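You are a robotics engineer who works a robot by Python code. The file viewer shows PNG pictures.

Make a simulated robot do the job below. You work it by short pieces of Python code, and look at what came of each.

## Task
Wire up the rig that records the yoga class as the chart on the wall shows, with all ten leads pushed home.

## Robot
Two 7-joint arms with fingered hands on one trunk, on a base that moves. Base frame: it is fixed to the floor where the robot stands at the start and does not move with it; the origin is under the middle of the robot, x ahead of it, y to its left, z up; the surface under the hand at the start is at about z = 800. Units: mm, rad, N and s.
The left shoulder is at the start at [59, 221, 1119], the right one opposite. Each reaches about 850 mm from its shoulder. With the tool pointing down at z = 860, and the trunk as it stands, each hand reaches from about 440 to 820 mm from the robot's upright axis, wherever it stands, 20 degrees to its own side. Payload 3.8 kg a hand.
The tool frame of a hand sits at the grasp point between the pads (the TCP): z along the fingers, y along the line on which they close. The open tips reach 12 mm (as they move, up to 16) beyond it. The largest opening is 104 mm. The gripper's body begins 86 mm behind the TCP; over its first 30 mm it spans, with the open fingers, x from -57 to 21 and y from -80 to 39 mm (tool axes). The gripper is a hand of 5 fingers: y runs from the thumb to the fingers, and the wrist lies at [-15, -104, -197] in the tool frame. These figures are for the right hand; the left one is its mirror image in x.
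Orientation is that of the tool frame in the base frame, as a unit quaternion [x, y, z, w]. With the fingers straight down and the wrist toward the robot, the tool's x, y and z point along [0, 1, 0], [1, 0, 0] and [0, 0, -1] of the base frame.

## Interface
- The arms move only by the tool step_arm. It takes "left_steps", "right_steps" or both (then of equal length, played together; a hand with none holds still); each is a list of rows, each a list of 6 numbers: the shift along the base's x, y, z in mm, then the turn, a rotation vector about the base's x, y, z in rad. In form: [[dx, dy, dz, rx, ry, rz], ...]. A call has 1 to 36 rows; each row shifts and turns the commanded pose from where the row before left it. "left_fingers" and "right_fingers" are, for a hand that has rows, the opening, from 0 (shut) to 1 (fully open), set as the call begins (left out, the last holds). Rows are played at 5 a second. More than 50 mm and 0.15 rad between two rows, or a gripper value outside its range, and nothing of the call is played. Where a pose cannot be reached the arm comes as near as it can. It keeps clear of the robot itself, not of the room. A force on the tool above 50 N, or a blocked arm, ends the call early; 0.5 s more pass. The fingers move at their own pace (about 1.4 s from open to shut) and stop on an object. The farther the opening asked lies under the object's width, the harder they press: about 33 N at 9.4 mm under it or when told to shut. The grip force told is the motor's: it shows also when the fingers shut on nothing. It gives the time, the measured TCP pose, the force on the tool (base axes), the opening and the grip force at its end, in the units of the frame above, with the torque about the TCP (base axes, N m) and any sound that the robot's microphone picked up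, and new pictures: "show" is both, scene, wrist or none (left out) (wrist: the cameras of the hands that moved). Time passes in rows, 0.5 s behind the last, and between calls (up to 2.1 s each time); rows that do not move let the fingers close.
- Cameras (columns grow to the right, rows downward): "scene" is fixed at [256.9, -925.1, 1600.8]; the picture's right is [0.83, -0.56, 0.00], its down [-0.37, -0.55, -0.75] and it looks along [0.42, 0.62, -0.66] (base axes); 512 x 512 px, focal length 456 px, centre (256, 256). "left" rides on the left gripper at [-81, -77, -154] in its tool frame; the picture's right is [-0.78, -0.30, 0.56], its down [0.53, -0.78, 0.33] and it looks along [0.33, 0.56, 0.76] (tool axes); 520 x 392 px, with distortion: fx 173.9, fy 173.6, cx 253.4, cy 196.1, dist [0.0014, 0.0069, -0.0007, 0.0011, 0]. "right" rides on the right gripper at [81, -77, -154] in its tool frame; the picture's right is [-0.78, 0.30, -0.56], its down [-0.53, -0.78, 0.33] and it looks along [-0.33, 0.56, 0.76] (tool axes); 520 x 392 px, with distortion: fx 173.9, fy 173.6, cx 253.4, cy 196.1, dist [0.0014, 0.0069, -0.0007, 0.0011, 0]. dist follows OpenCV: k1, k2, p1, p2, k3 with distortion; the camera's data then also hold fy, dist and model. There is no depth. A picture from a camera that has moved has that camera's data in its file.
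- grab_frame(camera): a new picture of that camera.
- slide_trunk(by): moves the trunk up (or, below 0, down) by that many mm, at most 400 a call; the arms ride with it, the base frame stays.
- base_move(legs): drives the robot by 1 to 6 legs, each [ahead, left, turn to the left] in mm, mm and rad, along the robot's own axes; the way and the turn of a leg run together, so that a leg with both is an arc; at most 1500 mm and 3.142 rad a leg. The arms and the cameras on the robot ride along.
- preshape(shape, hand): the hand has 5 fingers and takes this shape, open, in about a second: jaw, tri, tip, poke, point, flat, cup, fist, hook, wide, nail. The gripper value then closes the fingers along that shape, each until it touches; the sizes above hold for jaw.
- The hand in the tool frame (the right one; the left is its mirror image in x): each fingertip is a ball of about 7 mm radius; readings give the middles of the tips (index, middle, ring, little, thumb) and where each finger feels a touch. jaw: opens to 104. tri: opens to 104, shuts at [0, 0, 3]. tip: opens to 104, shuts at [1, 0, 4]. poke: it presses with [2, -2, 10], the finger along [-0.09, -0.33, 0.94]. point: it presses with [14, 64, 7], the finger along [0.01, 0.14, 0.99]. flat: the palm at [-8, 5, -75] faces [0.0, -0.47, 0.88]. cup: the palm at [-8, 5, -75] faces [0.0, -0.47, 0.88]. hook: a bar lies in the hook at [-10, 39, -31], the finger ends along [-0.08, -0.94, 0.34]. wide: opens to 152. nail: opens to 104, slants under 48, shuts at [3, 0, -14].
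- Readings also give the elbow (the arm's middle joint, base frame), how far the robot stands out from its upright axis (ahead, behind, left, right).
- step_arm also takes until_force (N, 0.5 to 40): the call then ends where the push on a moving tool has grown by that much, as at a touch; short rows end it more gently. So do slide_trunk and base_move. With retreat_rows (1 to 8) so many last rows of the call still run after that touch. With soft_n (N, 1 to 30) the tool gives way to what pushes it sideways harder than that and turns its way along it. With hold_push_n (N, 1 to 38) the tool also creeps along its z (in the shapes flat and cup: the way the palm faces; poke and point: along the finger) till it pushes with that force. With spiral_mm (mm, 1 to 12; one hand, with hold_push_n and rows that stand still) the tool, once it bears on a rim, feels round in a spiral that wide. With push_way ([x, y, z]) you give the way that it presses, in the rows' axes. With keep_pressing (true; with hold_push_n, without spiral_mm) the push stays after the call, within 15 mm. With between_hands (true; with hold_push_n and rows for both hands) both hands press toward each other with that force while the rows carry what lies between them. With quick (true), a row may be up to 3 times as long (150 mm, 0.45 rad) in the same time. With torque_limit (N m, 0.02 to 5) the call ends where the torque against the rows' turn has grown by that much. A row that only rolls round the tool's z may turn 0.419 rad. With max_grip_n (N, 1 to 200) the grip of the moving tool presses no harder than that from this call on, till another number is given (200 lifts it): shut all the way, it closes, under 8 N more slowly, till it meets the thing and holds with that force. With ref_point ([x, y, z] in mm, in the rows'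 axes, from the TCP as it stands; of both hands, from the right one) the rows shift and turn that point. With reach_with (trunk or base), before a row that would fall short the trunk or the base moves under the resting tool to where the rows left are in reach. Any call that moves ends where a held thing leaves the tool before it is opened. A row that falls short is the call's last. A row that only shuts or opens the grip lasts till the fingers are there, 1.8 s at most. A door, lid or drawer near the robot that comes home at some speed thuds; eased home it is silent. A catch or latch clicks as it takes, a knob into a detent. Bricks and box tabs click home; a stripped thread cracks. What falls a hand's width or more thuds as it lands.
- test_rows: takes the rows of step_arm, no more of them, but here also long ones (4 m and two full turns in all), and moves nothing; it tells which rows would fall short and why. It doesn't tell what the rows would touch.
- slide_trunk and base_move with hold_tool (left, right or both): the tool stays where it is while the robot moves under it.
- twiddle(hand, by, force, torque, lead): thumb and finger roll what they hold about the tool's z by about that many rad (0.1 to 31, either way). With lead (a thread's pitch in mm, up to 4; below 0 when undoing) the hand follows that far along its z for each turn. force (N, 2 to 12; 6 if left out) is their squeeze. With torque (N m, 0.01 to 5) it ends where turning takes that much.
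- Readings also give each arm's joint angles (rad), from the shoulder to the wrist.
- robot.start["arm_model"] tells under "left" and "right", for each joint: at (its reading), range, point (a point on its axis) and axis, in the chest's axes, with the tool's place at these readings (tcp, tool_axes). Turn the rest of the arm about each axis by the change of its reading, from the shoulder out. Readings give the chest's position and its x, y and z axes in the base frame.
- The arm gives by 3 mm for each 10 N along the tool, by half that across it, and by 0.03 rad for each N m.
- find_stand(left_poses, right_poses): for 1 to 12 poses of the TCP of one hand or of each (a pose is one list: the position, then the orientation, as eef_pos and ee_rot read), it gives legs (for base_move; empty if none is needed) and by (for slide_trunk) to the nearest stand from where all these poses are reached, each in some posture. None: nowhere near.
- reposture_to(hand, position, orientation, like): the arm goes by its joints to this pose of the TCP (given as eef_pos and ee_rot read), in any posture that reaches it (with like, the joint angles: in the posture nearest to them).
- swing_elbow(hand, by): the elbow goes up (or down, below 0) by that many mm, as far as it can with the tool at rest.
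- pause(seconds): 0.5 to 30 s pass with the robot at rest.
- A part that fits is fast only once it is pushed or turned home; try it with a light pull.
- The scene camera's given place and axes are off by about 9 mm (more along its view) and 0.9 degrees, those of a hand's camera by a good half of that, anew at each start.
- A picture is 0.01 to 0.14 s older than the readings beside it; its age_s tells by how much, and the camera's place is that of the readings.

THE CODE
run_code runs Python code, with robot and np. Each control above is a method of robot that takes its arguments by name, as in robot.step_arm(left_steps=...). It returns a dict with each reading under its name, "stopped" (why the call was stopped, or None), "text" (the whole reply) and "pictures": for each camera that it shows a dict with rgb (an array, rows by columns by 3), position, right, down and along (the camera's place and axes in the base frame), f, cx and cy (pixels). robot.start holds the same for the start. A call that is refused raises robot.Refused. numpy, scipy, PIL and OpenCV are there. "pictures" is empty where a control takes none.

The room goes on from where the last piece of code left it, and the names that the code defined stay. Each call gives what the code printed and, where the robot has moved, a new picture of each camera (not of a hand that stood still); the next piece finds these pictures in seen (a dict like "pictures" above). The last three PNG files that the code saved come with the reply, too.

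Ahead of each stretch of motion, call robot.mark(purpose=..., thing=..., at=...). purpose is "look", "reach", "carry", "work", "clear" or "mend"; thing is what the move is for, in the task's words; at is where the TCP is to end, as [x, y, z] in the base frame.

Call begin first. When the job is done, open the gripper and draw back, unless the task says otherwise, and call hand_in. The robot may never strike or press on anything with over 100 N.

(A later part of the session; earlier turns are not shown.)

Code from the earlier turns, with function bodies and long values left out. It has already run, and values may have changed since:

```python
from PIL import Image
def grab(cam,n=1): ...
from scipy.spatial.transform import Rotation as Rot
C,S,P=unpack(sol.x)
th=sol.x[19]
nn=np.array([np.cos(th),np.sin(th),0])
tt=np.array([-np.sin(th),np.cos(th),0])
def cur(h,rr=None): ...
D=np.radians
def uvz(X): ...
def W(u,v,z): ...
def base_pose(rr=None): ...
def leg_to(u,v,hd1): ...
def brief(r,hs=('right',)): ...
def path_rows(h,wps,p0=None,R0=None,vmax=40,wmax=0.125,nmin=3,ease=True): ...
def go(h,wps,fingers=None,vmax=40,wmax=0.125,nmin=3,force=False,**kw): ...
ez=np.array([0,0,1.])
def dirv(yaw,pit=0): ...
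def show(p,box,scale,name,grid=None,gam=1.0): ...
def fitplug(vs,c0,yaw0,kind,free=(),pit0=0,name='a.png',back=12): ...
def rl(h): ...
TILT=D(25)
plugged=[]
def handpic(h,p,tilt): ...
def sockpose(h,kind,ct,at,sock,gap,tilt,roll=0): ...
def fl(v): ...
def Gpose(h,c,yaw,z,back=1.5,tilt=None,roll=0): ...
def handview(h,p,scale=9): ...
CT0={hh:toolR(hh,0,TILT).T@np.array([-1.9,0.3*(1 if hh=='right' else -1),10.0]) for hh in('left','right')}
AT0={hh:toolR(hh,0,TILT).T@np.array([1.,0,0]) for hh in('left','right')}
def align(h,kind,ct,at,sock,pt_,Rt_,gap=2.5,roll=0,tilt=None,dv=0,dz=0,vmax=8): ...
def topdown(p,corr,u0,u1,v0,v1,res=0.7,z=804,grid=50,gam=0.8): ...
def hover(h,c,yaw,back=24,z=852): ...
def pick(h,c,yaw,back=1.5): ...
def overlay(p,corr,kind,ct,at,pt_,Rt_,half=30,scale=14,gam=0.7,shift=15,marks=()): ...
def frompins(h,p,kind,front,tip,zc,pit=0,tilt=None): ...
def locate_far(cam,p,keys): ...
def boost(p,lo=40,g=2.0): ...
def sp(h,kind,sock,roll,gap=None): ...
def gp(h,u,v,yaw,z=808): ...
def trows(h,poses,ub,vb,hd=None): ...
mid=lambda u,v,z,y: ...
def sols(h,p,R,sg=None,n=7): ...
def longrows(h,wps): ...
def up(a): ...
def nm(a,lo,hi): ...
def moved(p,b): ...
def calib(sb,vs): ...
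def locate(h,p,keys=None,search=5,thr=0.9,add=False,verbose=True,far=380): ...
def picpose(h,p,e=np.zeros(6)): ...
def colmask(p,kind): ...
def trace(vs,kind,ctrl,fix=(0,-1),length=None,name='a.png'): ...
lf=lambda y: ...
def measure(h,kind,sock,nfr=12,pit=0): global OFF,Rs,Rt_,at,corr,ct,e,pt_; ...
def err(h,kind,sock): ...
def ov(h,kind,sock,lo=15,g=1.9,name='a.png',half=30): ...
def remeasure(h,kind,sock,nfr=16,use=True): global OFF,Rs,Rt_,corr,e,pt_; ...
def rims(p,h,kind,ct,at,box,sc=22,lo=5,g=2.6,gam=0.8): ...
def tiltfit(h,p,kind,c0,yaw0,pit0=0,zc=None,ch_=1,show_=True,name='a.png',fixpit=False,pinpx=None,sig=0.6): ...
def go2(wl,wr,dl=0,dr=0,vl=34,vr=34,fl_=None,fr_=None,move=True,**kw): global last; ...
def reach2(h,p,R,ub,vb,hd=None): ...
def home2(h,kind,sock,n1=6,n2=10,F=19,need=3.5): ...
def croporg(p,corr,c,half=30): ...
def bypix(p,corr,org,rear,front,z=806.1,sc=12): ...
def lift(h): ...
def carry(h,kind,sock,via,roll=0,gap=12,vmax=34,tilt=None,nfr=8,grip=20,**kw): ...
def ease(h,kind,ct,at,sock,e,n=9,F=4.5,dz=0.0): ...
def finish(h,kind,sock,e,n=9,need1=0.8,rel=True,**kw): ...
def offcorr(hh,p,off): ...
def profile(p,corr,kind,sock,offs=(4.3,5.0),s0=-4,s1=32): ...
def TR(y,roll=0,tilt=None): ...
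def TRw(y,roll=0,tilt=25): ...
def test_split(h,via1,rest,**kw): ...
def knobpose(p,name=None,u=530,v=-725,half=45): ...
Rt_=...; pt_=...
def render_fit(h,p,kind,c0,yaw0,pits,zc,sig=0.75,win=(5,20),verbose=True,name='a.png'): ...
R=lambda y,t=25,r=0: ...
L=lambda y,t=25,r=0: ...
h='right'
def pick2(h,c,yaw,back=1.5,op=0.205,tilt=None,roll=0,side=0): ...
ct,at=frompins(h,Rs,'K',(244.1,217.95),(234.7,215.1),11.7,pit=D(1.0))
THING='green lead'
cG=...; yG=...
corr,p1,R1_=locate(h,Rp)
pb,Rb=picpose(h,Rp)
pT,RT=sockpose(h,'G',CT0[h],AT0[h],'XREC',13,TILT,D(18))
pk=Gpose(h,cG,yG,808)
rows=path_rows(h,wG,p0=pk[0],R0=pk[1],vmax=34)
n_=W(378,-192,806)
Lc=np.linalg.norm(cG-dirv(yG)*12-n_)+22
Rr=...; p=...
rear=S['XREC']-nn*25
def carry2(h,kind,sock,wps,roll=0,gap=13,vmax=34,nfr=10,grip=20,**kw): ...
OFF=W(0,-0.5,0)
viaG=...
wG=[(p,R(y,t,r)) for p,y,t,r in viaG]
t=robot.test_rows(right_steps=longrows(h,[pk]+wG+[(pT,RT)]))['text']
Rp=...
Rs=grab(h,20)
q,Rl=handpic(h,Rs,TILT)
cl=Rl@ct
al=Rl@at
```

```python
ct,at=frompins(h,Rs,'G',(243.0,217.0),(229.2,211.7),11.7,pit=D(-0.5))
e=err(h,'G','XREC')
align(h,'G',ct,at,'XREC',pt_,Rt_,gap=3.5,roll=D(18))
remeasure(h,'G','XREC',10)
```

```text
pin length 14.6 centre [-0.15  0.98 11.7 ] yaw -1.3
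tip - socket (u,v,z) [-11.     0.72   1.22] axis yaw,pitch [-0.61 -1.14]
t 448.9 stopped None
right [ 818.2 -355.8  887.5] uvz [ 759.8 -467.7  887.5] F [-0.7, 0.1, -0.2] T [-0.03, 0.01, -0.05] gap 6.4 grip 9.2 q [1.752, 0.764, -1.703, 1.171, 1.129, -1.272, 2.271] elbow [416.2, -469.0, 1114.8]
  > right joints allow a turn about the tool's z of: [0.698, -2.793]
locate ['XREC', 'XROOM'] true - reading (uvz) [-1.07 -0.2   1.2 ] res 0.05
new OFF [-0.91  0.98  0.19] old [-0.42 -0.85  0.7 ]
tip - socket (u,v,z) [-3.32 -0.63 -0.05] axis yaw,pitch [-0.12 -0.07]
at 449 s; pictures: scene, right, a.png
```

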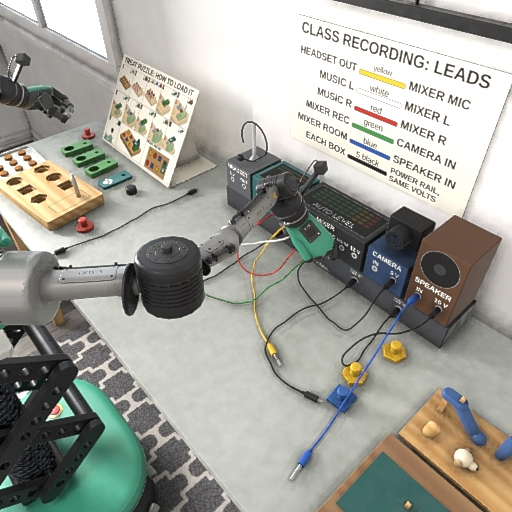

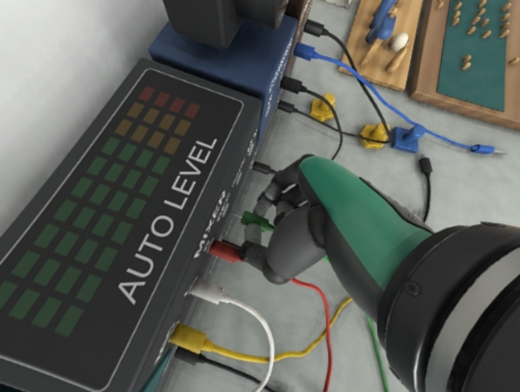

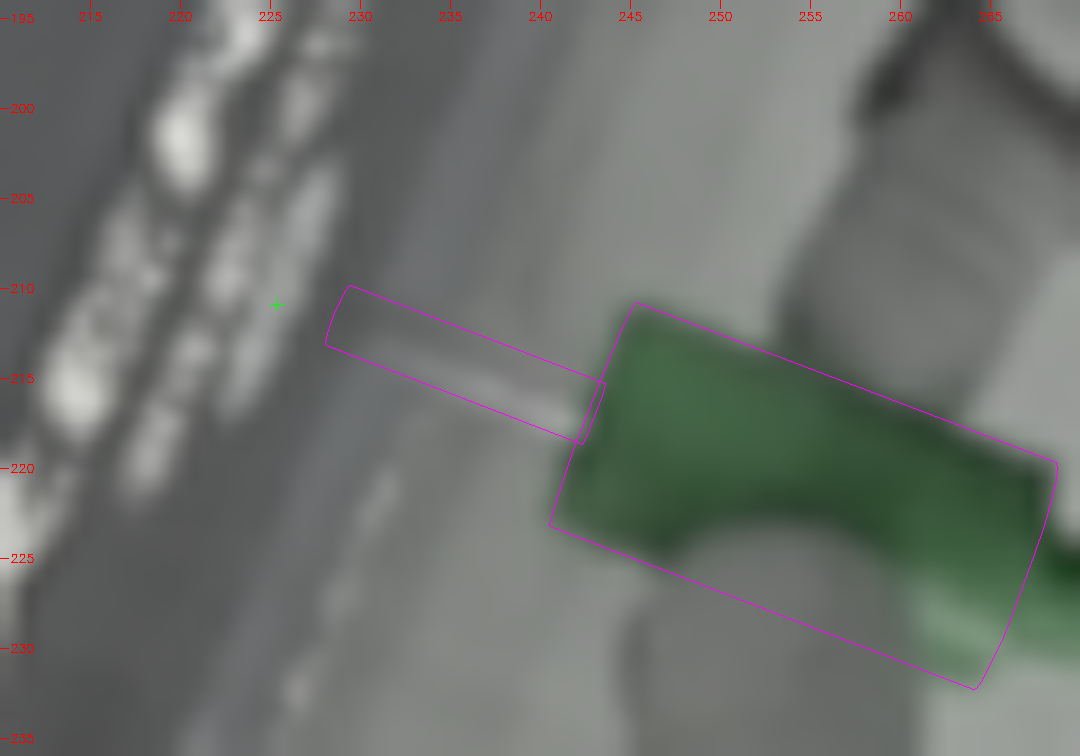

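```python
e=np.array([-3.3,-0.1,0.0]); sn=finish(h,'G','XREC',e,need1=1.5); print(sn,plugged)
```

```text
t 451.6 stopped None
right [ 825.8 -353.6  889.4] uvz [ 767.64 -466.59  889.4 ] F [-2.6, -1.1, -0.9] T [0.01, -0.03, 0.01] gap 7.3 grip 10.3 q [1.747, 0.733, -1.695, 1.114, 1.134, -1.264, 2.246] elbow [421.6, -462.2, 1113.8]
  > right joints allow a turn about the tool's z of: [0.524, -2.618]
['mean force: [-0.86, -0.49, -0.3]', 'fingertips: [[2.5, 9.1, -14.0], [-8.1, -1.3, -58.2], [-25.1, -4.1, -64.3], [-36.7, -5.8, -70.9], [2.9, -12.6, -15.2]]', 'touch: [[2.6, 5.0, -11.5], -, -, -, [2.9, -7.4, -14.3]]']
tip by readings [5.3  1.49 0.44]
t 453.2 stopped None
right [ 830.2 -353.6  889.6] uvz [ 771.99 -467.21  889.6 ] F [-4.6, -0.9, 0.2] T [0.03, -0.04, -0.01] gap 7.1 grip 12.8 q [1.742, 0.71, -1.691, 1.075, 1.138, -1.258, 2.232] elbow [422.2, -455.3, 1111.7]
  > right joints allow a turn about the tool's z of: [0.524, -2.618]
['mean force: [-3.59, -1.16, -0.37]', 'fingertips: [[2.5, 9.1, -14.0], [-8.1, -1.3, -58.2], [-25.1, -4.1, -64.3], [-36.7, -5.8, -70.9], [2.9, -12.6, -15.9]]', 'touch: [[2.4, 5.0, -13.3], -, -, -, [2.6, -7.1, -13.7]]']
tip by readings [9.66 0.87 0.64]
t 455.7 stopped None
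right [ 839.1 -351.6  890.1] uvz [ 781.09 -466.49  890.1 ] F [-13.9, -1.9, 0.7] T [0.0, -0.12, -0.05] gap 6.4 grip 20.2 q [1.735, 0.663, -1.681, 0.991, 1.147, -1.248, 2.196] elbow [430.6, -441.2, 1112.5]
  > right joints allow a turn about the tool's z of: [0.349, -2.443]
  > heard: snap
['mean force: [-10.47, -1.28, 1.01]', 'fingertips: [[3.8, 9.1, -12.8], [-8.1, -1.3, -58.2], [-25.1, -4.1, -64.3], [-36.7, -5.8, -70.9], [0.7, -12.9, -15.8]]', 'touch: [[3.9, 5.4, -10.4], -, -, -, [1.0, -7.5, -12.6]]']
tip by readings [18.73  1.6   1.2 ]
snap True
t 456.9 stopped None
right [ 834.7 -352.9  888.2] uvz [ 776.55 -467.16  888.2 ] F [3.0, 0.3, 2.4] T [0.02, 0.07, 0.0] gap 6.3 grip 20.0 q [1.737, 0.695, -1.677, 1.045, 1.136, -1.258, 2.215] elbow [426.0, -451.0, 1110.2]
  > right joints allow a turn about the tool's z of: [0.524, -2.618]
moved back 4.5 mean F [-1.68, -0.88, 0.72]
t 458.5 stopped None
right [ 835.  -353.   888.1] uvz [ 776.83 -467.3   888.1 ] F [0.8, 0.4, -0.3] T [0.03, 0.0, 0.0] gap 25.3 grip 0.0 q [1.733, 0.695, -1.674, 1.044, 1.134, -1.258, 2.213] elbow [428.1, -451.7, 1107.9]
  > right joints allow a turn about the tool's z of: [0.524, -2.618]
True ['P3', 'P2', 'MR', 'XMIC', 'XL', 'XR', 'P5', 'S15', 'SIN', 'ML', 'C5', 'P4', 'XREC']
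at 459 s; pictures: scene, right
```

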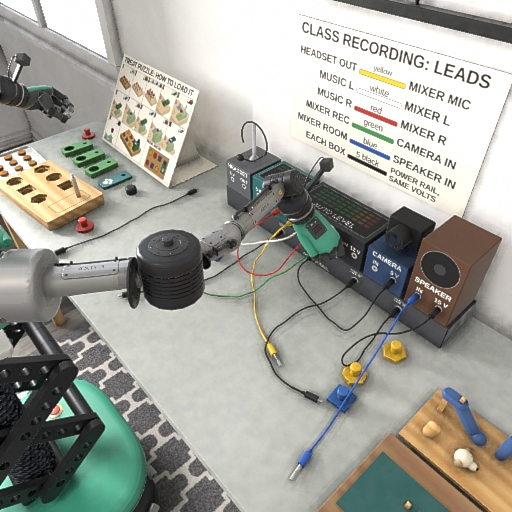

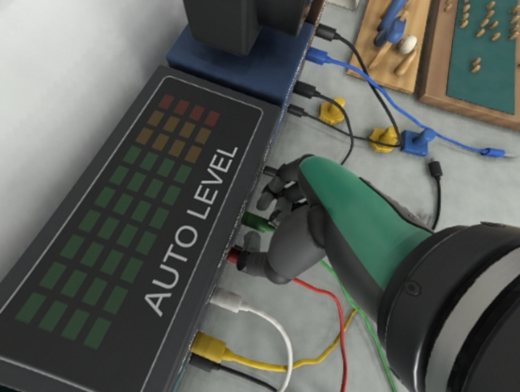

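```python
pr,Rr=cur(h)
wr=[(pr-nn*16+ez*16,Rr),(pr-nn*65+ez*65-tt*8,Rr),(W(610,-495,975),R(45,27,6))]
robot.mark(purpose='clear',thing=THING,at=fl(wr[-1][0]))
r=go(h,wr,vmax=34,wmax=0.14)
THING='blue lead'
cB=W(415,-757,806.6); yB=th+D(187)
robot.mark(purpose='reach',thing=THING,at=fl(Gpose(h,cB,yB,808)[0]))
last=robot.base_move(legs=[leg_to(55,-372,th)]); brief(last,('left','right'))
print(uvz(np.r_[base_pose()[0],0]),base_pose()[1]-th)
Sc=grab('scene',12)
Image.fromarray(topdown(Sc,C['scene'],290,810,100,-830,res=0.62,z=804,grid=50,gam=0.8)).save('a.png')
cB,yB,_,_=fitplug([(Sc,C['scene'])],cB,yB,'B',back=3,name='b.png')
Rp=grab(h,6)
Image.fromarray(topdown(Rp,C[h],380,660,-520,-800,res=0.28,z=805,grid=20,gam=0.7)).save('c.png')
```

```text
11 every row is in reach
t 461.1 stopped None
right [ 674.4 -404.9  975.1] uvz [ 610.51 -496.02  975.1 ] F [-0.2, 0.1, 0.0] T [0.02, -0.04, -0.02] gap 25.1 grip 0.0 q [1.88, 1.48, -1.614, 1.955, 1.159, -1.108, 1.539] elbow [263.0, -597.0, 1119.4]
  > right joints allow a turn about the tool's z of: [2.094, -0.873]
t 463.5 stopped None
left [ 532.7   78.1 1034.6] uvz [ 538.39    2.15 1034.6 ] F [-0.5, 0.7, -0.1] T [0.0, -0.02, 0.05] gap 25.1 grip 0.0 q [1.651, 1.845, -1.306, 2.351, -2.128, 1.023, -1.243] elbow [46.0, 144.9, 1127.8]
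right [ 706.4 -658.   974.5] uvz [ 606.48 -751.1   974.5 ] F [-0.6, 0.5, 0.0] T [0.04, 0.01, 0.01] gap 25.1 grip 0.1 q [1.88, 1.48, -1.614, 1.953, 1.166, -1.107, 1.529] elbow [291.4, -849.4, 1119.3]
[  53.77 -375.34    0.  ] -0.0035501406728268015
plug B uvz [ 414.96 -752.71  806.6 ] yaw rel 206.3 pit 0.0 {'L': 25.0, 'D': 13.2, 'pl': 30.0, 'pd': 6.3} rms 1.27
at 463 s; pictures: scene, right, left, a.png, b.png, c.png
```

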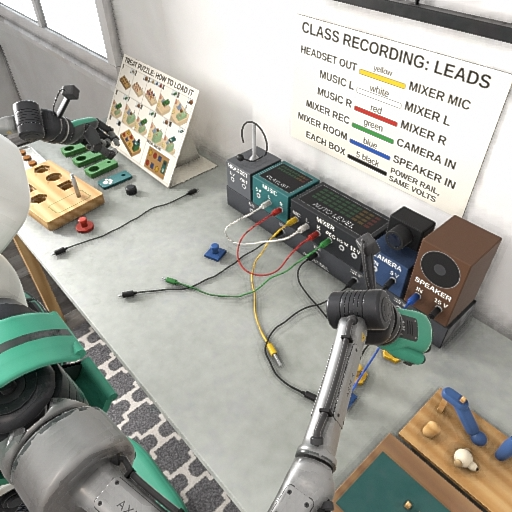

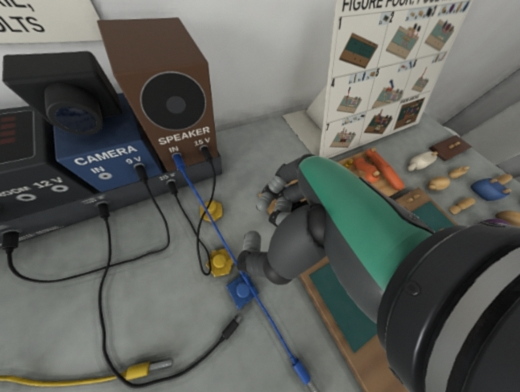

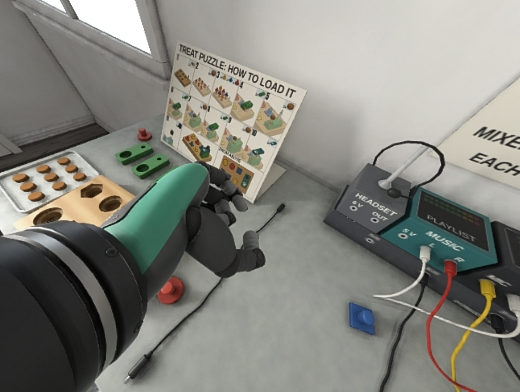

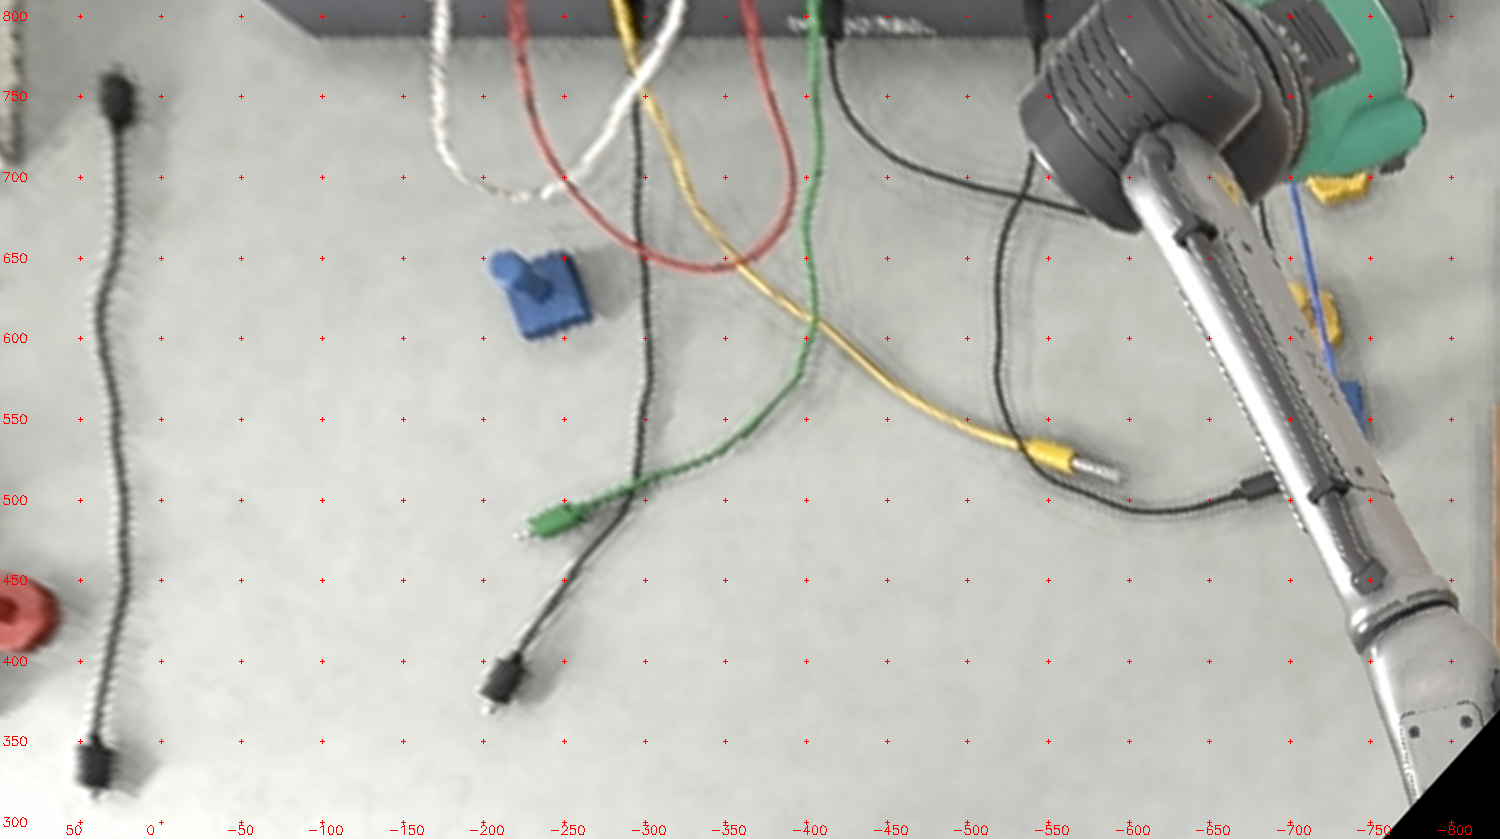

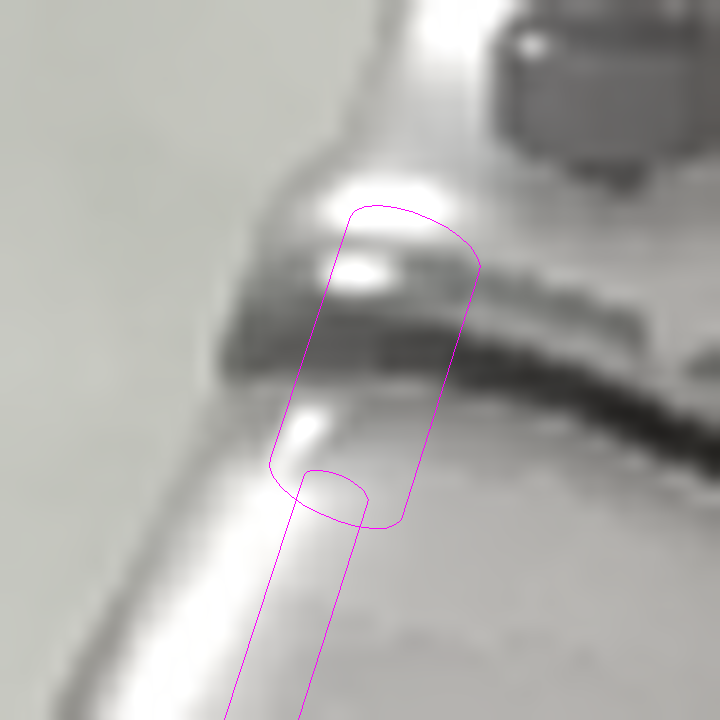

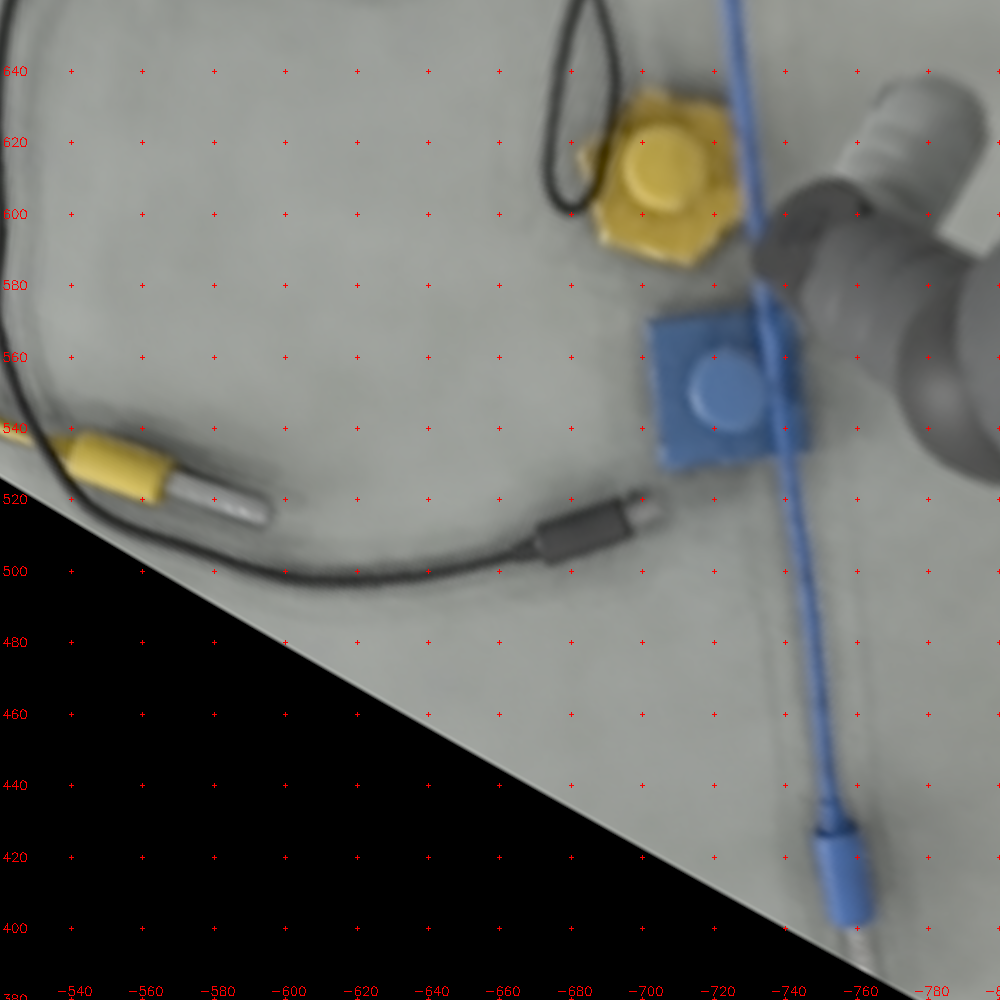

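```python
cB=W(414,-756.3,806.6); yB=th+D(190)
pH,RH=hover(h,cB,yB,22,850)
wr=[(W(520,-760,945),R(120,26,2)),(W(455,-756,885),R(178)),(pH,RH)]
viaB=[(W(420,-753,860),189,25,0),(W(422,-735,920),185,25,0),(W(440,-640,965),167,25,0),(W(485,-540,975),140,25,2),(W(560,-490,975),97,25,6),(W(640,-490,948),45,25,12),(W(695,-501,905),9,25,17)]
wB=[(p,R(y,t,r)) for p,y,t,r in viaB]
pT,RT=sockpose(h,'B',CT0[h],AT0[h],'XROOM',13,TILT,D(18))
t=robot.test_rows(right_steps=longrows(h,wr+[Gpose(h,cB,yB,807)]+wB+[(pT,RT),sp(h,'B','XROOM',18,-33)]))['text']; print(t[:600])
if 'every row is in reach' in t:
    r=go(h,wr,vmax=34,wmax=0.14)
    Rp=grab(h,6)
    cB,yB,_,_=fitplug([(Rp,C[h])],cB,yB,'B',back=-3)
```

```text
every row is in reach
right fingertips at the last pose, as now bent (base frame): [[845.0, -411.0, 900.0], [819.0, -400.0, 934.0], [800.0, -400.0, 935.0], [788.0, -401.0, 936.0], [839.0, -374.0, 914.0]]
21 every row is in reach
t 468.6 stopped None
right [ 533.1 -683.6  841.4] uvz [ 431.3  -751.99  841.4 ] F [-0.2, 0.0, -0.4] T [-0.03, 0.04, 0.03] gap 25.1 grip 0.0 q [1.627, 1.25, -1.731, 1.424, 2.225, -1.7, -1.475] elbow [350.4, -822.1, 1101.2]
  > right joints allow a turn about the tool's z of: [4.189, -1.571]
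plug B uvz [ 411.37 -754.31  806.6 ] yaw rel 191.3 pit 0.0 {'L': 25.0, 'D': 13.2, 'pl': 30.0, 'pd': 6.3} rms 0.26
at 469 s; pictures: scene, right, left, a.png
```

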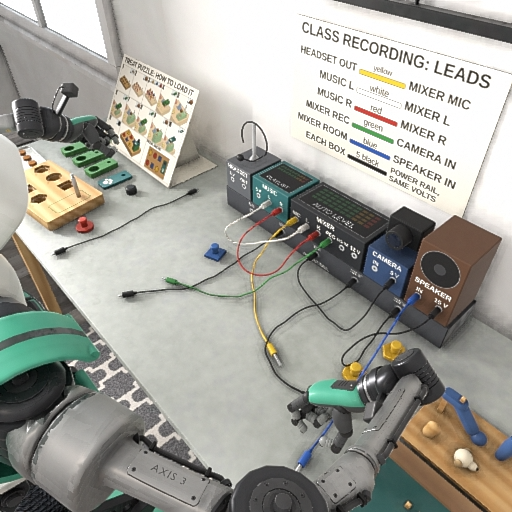

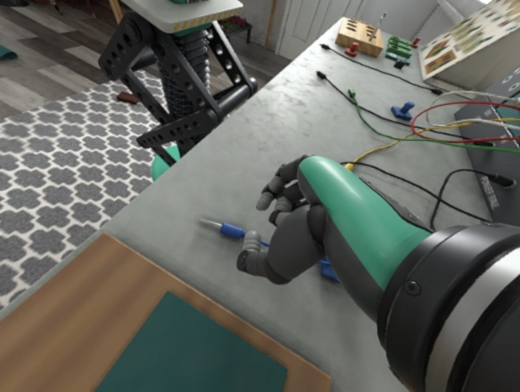

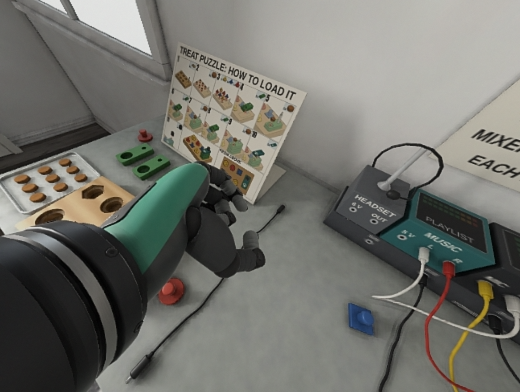

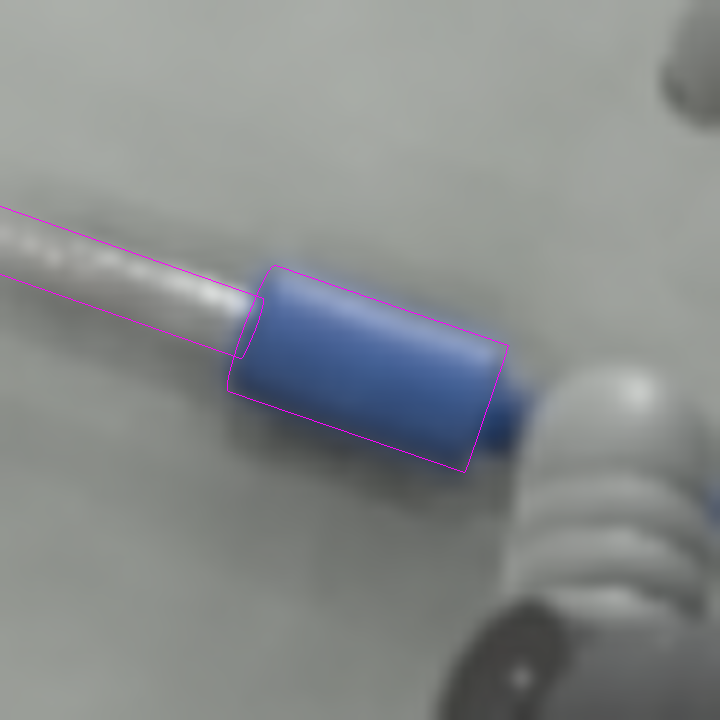

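```python
viaB=[(W(412,-753,860),190,25,0),(W(411,-738,928),186,25,0),(W(429,-640,978),167,25,0),(W(476,-536,985),140,25,2),(W(556,-487,980),97,25,6),(W(638,-489,950),45,25,12),(W(695,-501,905),9,25,17)]
wB=[(p,R(y,t,r)) for p,y,t,r in viaB]
OFF=W(0,-0.5,0)
t=robot.test_rows(right_steps=longrows(h,[Gpose(h,cB,yB,807)]+wB+[(pT,RT)]))['text']; print(t[:100])
if 'every row is in reach' in t:
    ok=pick(h,cB,yB,1.7); print(ok)
    Rp=grab(h,6); Rp0=Rp; show(boost(Rp,20,1.6),(205,190,280,245),14,'c.png',grid=5,gam=0.9)
    if ok: ok=carry2(h,'B','XROOM',wB,roll=D(18),wmax=0.14,vmax=32); ov(h,'B','XROOM',half=38)
```

```text
every row is in reach
right fingertips at the last pose, as now bent (base frame): [[799.0, -417.0, 
5 every row is in reach
t 470.0 stopped None
right [ 511.1 -688.6  797.8] uvz [ 408.81 -753.83  797.8 ] F [-0.8, -0.2, -0.8] T [0.0, 0.04, -0.03] gap 25.1 grip 0.1 q [1.538, 1.276, -1.752, 1.464, 2.192, -1.613, -1.543] elbow [341.5, -827.1, 1088.0]
  > right joints allow a turn about the tool's z of: [4.189, -1.571]
t 471.3 stopped None
right [ 511.6 -687.   794.5] uvz [ 409.54 -752.32  794.5 ] F [-0.1, -0.2, 2.8] T [-0.01, 0.0, 0.01] gap 25.4 grip 0.1 q [1.531, 1.269, -1.752, 1.457, 2.192, -1.606, -1.55] elbow [342.4, -824.2, 1089.8]
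  > right joints allow a turn about the tool's z of: [4.189, -1.571]
['mean force: [0.02, -0.05, 0.41]', 'fingertips: [[1.6, 20.2, -13.3], [-7.9, -4.0, -47.5], [-25.2, -7.0, -56.0], [-36.4, -8.2, -61.7], [1.7, -19.9, -15.0]]', 'touch: [[-3.4, 17.6, -8.2], -, -, -, [-2.0, -23.5, -8.0]]']
G [ 413.55 -753.03  808.17]
t 472.8 stopped None
right [ 511.6 -687.2  794. ] uvz [ 409.51 -752.52  794.  ] F [0.7, 1.4, 1.9] T [0.0, 0.02, -0.03] gap 8.4 grip 3.9 q [1.529, 1.271, -1.752, 1.457, 2.192, -1.606, -1.55] elbow [343.1, -825.0, 1088.0]
  > right joints allow a turn about the tool's z of: [4.189, -1.571]
['mean force: [0.05, -0.06, 2.33]', 'fingertips: [[3.8, 10.0, -13.9], [-8.4, -3.9, -51.7], [-25.3, -6.9, -60.5], [-36.1, -8.7, -66.6], [2.8, -14.2, -14.6]]', 'touch: [[2.0, 8.1, -11.3], -, -, -, [3.8, -8.0, -15.5]]']
G [ 413.52 -753.25  807.67]
True
t 473.9 stopped None
right [ 512.1 -688.3  812.5] uvz [ 409.85 -753.68  812.5 ] F [0.6, -0.6, -0.2] T [-0.04, 0.02, 0.05] gap 7.2 grip 5.4 q [1.553, 1.293, -1.726, 1.487, 2.19, -1.642, -1.518] elbow [337.9, -830.3, 1094.4]
  > right joints allow a turn about the tool's z of: [4.189, -1.571]
['fingertips: [[3.4, 10.3, -13.5], [-8.1, -2.6, -56.4], [-24.5, -5.3, -64.1], [-36.7, -5.4, -70.3], [3.5, -13.1, -15.6]]', 'touch: [[2.8, 4.7, -13.2], -, -, -, [3.0, -7.7, -13.6]]']
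31 every row is in reach
t 480.6 stopped None
right [ 800.  -394.1  889.5] uvz [ 736.38 -503.05  889.5 ] F [1.0, -0.8, -0.7] T [-0.01, 0.0, -0.01] gap 6.0 grip 9.4 q [1.78, 0.363, -1.754, 1.19, 1.157, -1.463, 2.653] elbow [484.7, -609.4, 1124.6]
  > right joints allow a turn about the tool's z of: [1.047, -3.84]
['fingertips: [[4.4, 8.7, -13.5], [-7.9, -2.2, -59.0], [-25.0, -3.8, -66.0], [-37.0, -6.0, -70.9], [3.5, -13.1, -15.6]]', 'touch: [[4.4, 5.0, -14.0], -, -, -, [2.9, -8.4, -14.0]]']
locate ['XROOM', 'X12', 'CIN'] true - reading (uvz) [-0.3  -0.03  0.06] res 0.07
OFF [0.43 0.2  0.52]
in hand (level frame) [-0.61  1.43 11.7 ] rel G [ 3.23 -0.07 -1.96] yaw -2.2 rms 0.18
tip - socket (u,v,z) [-11.31   0.36   0.2 ] axis yaw,pitch [-1.8  -0.72]
at 481 s; pictures: scene, right, c.png, a.png
```

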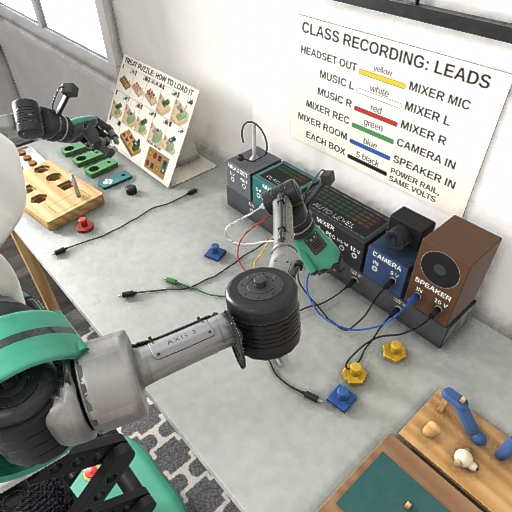

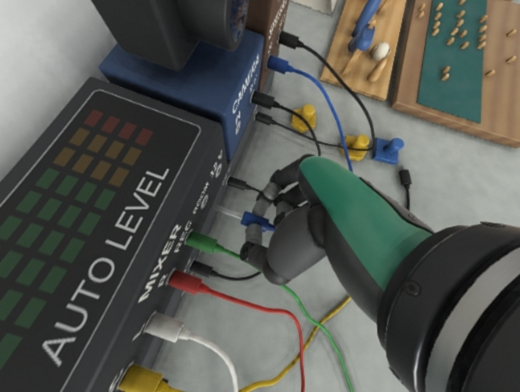

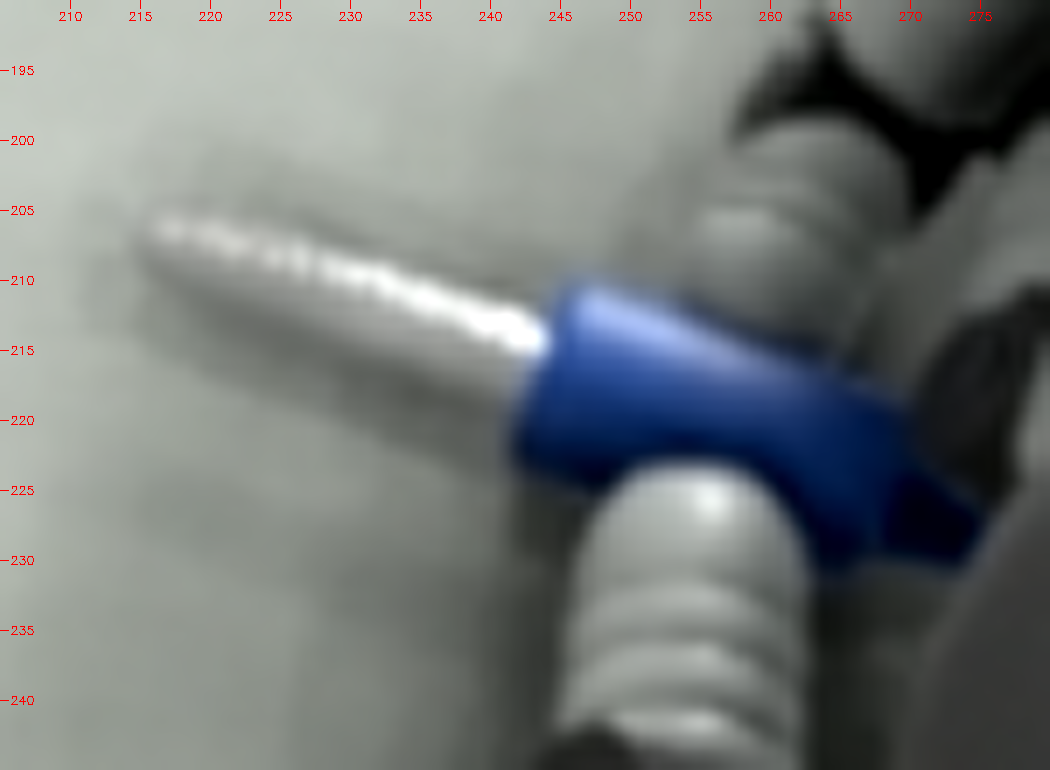

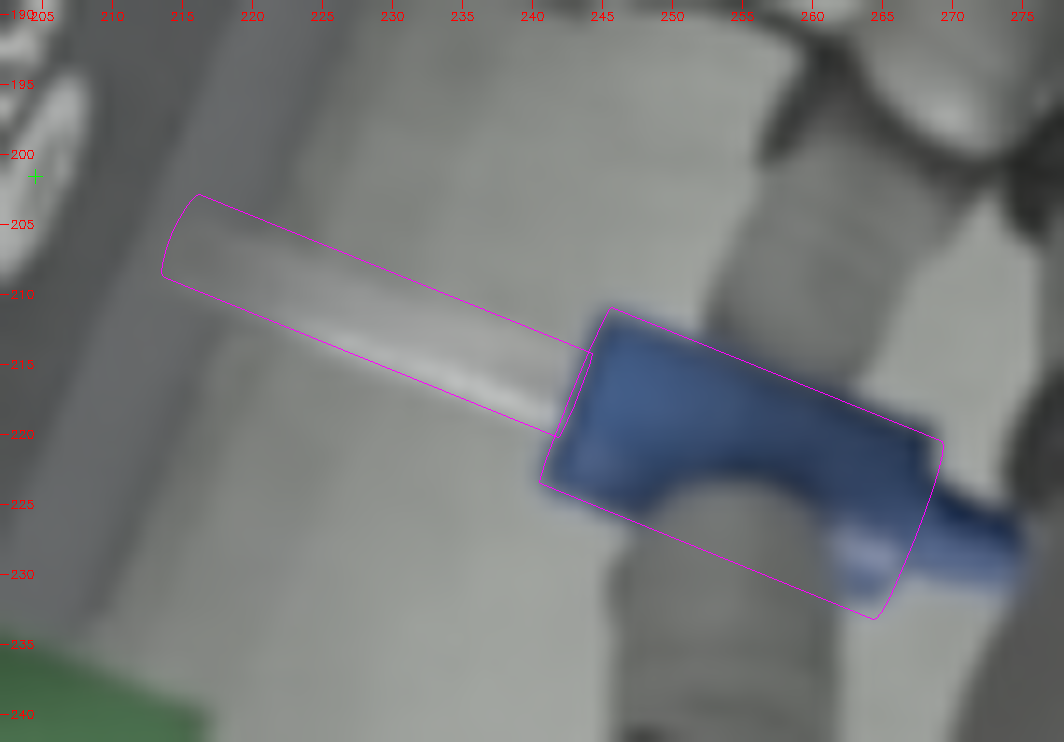

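```python
Rs=grab(h,24)
q,Rl=handpic(h,Rs,TILT); cl=Rl@ct; al=Rl@at
o=render_fit(h,Rs,'B',cl[:2],np.arctan2(al[1],al[0]),[-8,-4,0,3,6,10],11.7,name='b.png')
show(boost(Rs,75,3.0),(205,190,280,245),14,'c.png',grid=5,gam=1.0)
```

```text
-8 cost 5122 x,y [-0.92  1.21] yaw -3.8 dr 0.18
-4 cost 4479 x,y [-0.64  1.24] yaw -2.1 dr 0.15
0 cost 4399 x,y [-0.29  1.26] yaw -0.2 dr 0.13
3 cost 4806 x,y [-0.07  1.19] yaw 1.6 dr 0.1
6 cost 5895 x,y [0.34 1.31] yaw 2.5 dr 0.09
10 cost 6788 x,y [0.93 1.19] yaw 5.1 dr 0.04
at 481 s; pictures: b.png, c.png
```

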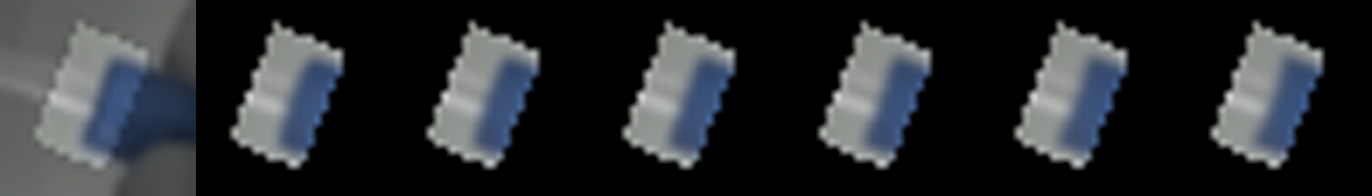

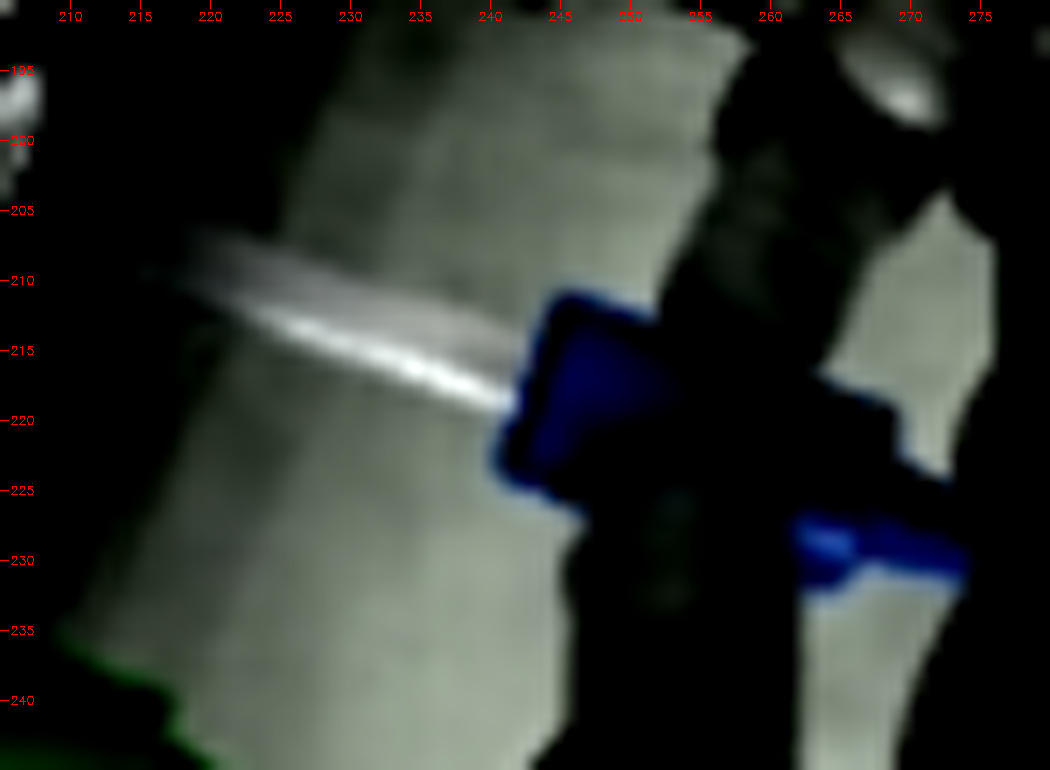

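```python
ct,at=frompins(h,Rs,'B',(242.9,217.1),(214.3,206.8),11.7,pit=D(-0.5))
e=err(h,'B','XROOM')
align(h,'B',ct,at,'XROOM',pt_,Rt_,gap=3.0,roll=D(18))
remeasure(h,'B','XROOM',16); pb,Rb=picpose(h,Rs)
Image.fromarray(overlay(boost(Rs,45,2.2),C[h],'B',ct,at,pb,Rb,half=38,scale=14,gam=0.9,marks=[pb+Rb@Rt_.T@(S['XROOM']-pt_)])).save('a.png')
```

```text
pin length 30.0 centre [-0.35  0.83 11.7 ] yaw 0.1
tip - socket (u,v,z) [-11.03   1.46   0.16] axis yaw,pitch [ 0.46 -0.52]
t 481.8 stopped None
right [ 806.1 -393.3  888.2] uvz [ 742.53 -503.12  888.2 ] F [1.2, 0.4, -0.1] T [0.02, 0.01, 0.02] gap 6.0 grip 8.9 q [1.775, 0.344, -1.751, 1.145, 1.157, -1.457, 2.637] elbow [485.2, -601.1, 1124.7]
  > right joints allow a turn about the tool's z of: [0.873, -3.84]
locate ['XROOM', 'X12', 'CIN'] true - reading (uvz) [ 0.51 -1.55  1.58] res 0.11
new OFF [-0.42 -0.78  0.84] old [0.43 0.2  0.52]
tip - socket (u,v,z) [-3.68 -0.08  0.26] axis yaw,pitch [-0.17 -0.46]
at 482 s; pictures: scene, right, a.png
```

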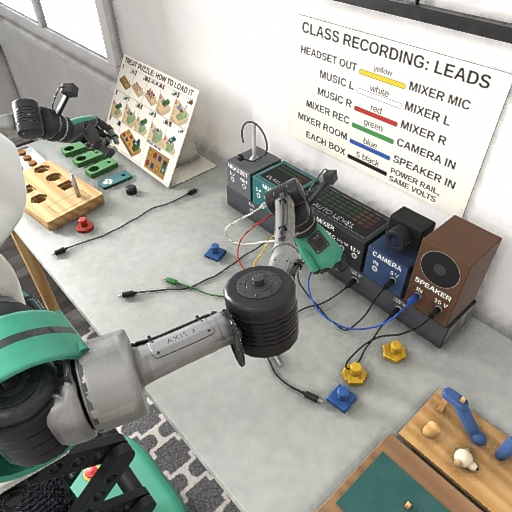

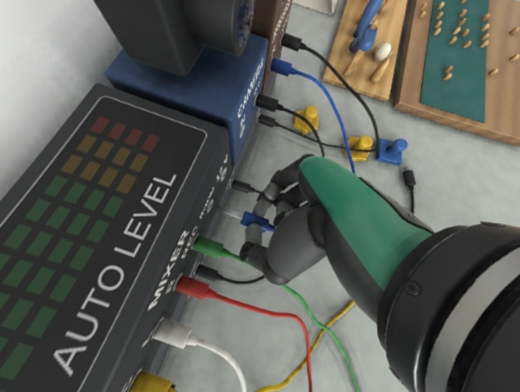

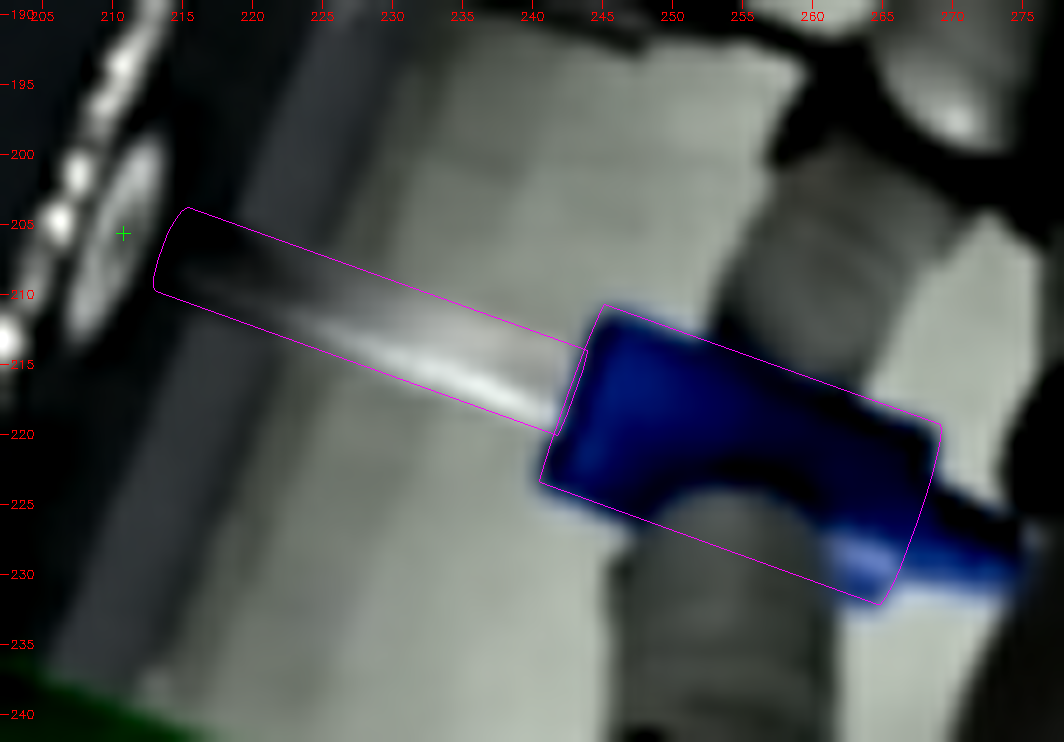

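```python
e=np.array([-3.5,-0.3,0.1]); sn=finish(h,'B','XROOM',e,n=10,need1=2.5,n1=12,need=8); print(sn,plugged)
```

```text
t 484.3 stopped None
right [ 819.5 -391.4  887.1] uvz [ 756.07 -503.13  887.1 ] F [-0.2, -0.8, -0.7] T [0.01, 0.02, 0.01] gap 6.3 grip 4.7 q [1.763, 0.309, -1.742, 1.063, 1.155, -1.435, 2.599] elbow [487.6, -589.9, 1118.7]
  > right joints allow a turn about the tool's z of: [0.698, -3.665]
['mean force: [0.1, 0.03, -0.29]', 'fingertips: [[3.4, 9.5, -12.4], [-8.2, -1.2, -57.7], [-25.1, -4.7, -64.3], [-37.0, -5.7, -68.9], [3.5, -13.1, -15.6]]', 'touch: [[3.4, 5.3, -13.5], -, -, -, [2.5, -8.2, -13.3]]']
tip by readings [ 8.84  0.96 -1.97]
t 487.2 stopped None
right [ 829.5 -390.1  890.2] uvz [ 766.15 -503.25  890.2 ] F [-2.1, 0.1, 0.2] T [-0.01, -0.03, 0.02] gap 5.5 grip 13.0 q [1.754, 0.269, -1.733, 0.981, 1.157, -1.422, 2.56] elbow [487.0, -581.8, 1119.0]
  > right joints allow a turn about the tool's z of: [0.524, -3.491]
['mean force: [-3.99, -1.42, -0.4]', 'fingertips: [[4.7, 8.8, -12.7], [-8.5, -2.5, -58.0], [-24.7, -3.9, -65.4], [-36.4, -5.7, -69.9], [3.5, -13.1, -15.6]]', 'touch: [[1.7, 4.2, -11.8], -, -, -, [3.6, -7.3, -12.8]]']
tip by readings [18.9   0.74  1.2 ]
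t 489.6 stopped None
right [ 843.  -386.9  889.6] uvz [ 779.97 -501.99  889.6 ] F [-8.5, -1.4, 0.3] T [0.04, -0.11, 0.0] gap 6.4 grip 20.0 q [1.742, 0.216, -1.723, 0.871, 1.157, -1.401, 2.505] elbow [487.8, -564.6, 1116.7]
  > right joints allow a turn about the tool's z of: [0.349, -3.316]
['mean force: [-8.89, -1.07, 0.42]', 'fingertips: [[4.7, 8.8, -12.7], [-8.5, -2.5, -58.0], [-24.7, -3.9, -65.4], [-36.4, -5.7, -69.9], [1.5, -13.1, -15.0]]', 'touch: [[3.3, 4.9, -11.3], -, -, -, [2.7, -8.2, -12.0]]']
tip by readings [32.74  2.1   0.53]
t 491.5 stopped None
right [ 846.3 -385.7  889.3] uvz [ 783.4  -501.27  889.3 ] F [-15.1, -1.2, -0.6] T [0.03, -0.16, -0.1] gap 6.2 grip 22.4 q [1.735, 0.192, -1.719, 0.819, 1.159, -1.395, 2.482] elbow [487.7, -560.5, 1112.0]
  > right joints allow a turn about the tool's z of: [0.349, -3.142]
  > heard: snap
['mean force: [-15.21, -2.14, -0.29]', 'fingertips: [[3.4, 9.3, -12.7], [-8.5, -2.5, -58.0], [-24.7, -3.9, -65.4], [-36.4, -5.7, -69.9], [1.4, -13.3, -16.3]]', 'touch: [[2.9, 4.2, -11.0], -, -, -, [1.6, -8.5, -12.8]]']
tip by readings [36.17  2.73  0.22]
snap True
t 492.8 stopped None
right [ 844.  -388.2  890.2] uvz [ 780.77 -503.42  890.2 ] F [4.0, 1.0, -0.1] T [-0.01, 0.06, 0.02] gap 5.2 grip 22.0 q [1.74, 0.218, -1.714, 0.873, 1.152, -1.407, 2.503] elbow [485.5, -567.1, 1110.0]
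  > right joints allow a turn about the tool's z of: [0.349, -3.316]
moved back 2.6 mean F [-0.26, 0.29, 1.13]
t 494.5 stopped None
right [ 844.3 -388.8  889.3] uvz [ 780.99 -504.05  889.3 ] F [-0.1, -0.7, 0.1] T [-0.02, -0.01, -0.02] gap 25.9 grip 0.1 q [1.738, 0.22, -1.71, 0.874, 1.147, -1.407, 2.505] elbow [488.8, -565.5, 1115.0]
  > right joints allow a turn about the tool's z of: [0.349, -3.316]
True ['P3', 'P2', 'MR', 'XMIC', 'XL', 'XR', 'P5', 'S15', 'SIN', 'ML', 'C5', 'P4', 'XREC', 'XROOM']
at 494 s; pictures: scene, right
```

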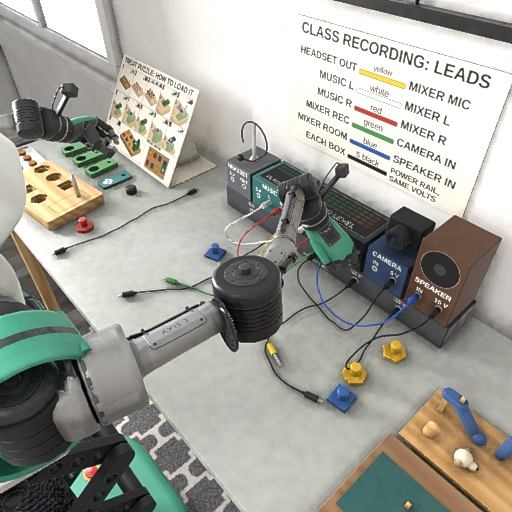

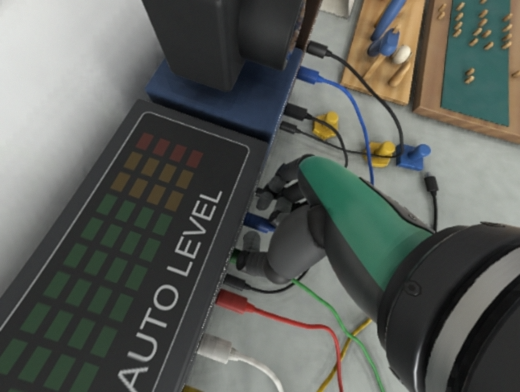

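```python
c4=W(511,-683,806.1); y4=th+D(287)
pr,Rr=cur(h)
pH,RH=hover(h,c4,y4,22,850)
wr=[(pr-nn*16+ez*16,Rr),(pr-nn*65+ez*65-tt*8,Rr),(W(630,-545,985),R(55,27,4)),(W(555,-605,985),R(140)),(W(510,-650,945),R(220)),(W(502,-659,880),R(276)),(pH,RH)]
via4=[(W(512,-678,868),284,25,0),(W(527,-630,928),240,25,0),(W(556,-578,962),180,25,0),(W(600,-535,968),115,25,4),(W(655,-530,950),55,25,10),(W(712,-538,908),11,25,17)]
w4=[(p,R(y,t,r)) for p,y,t,r in via4]
pT,RT=sockpose(h,'K',CT0[h],AT0[h],'X12',13,TILT,D(18))
t=robot.test_rows(right_steps=longrows(h,wr+[Gpose(h,c4,y4,807)]+w4+[(pT,RT),sp(h,'K','X12',18,-13)]))['text']; print(t[:900])
print(len(path_rows(h,wr,vmax=34,wmax=0.14)))
```

```text
every row is in reach
right fingertips at the last pose, as now bent (base frame): [[849.0, -446.0, 896.0], [823.0, -434.0, 927.0], [804.0, -434.0, 931.0], [791.0, -436.0, 930.0], [843.0, -408.0, 909.0]]
41
at 494 s; pictures: scene
```

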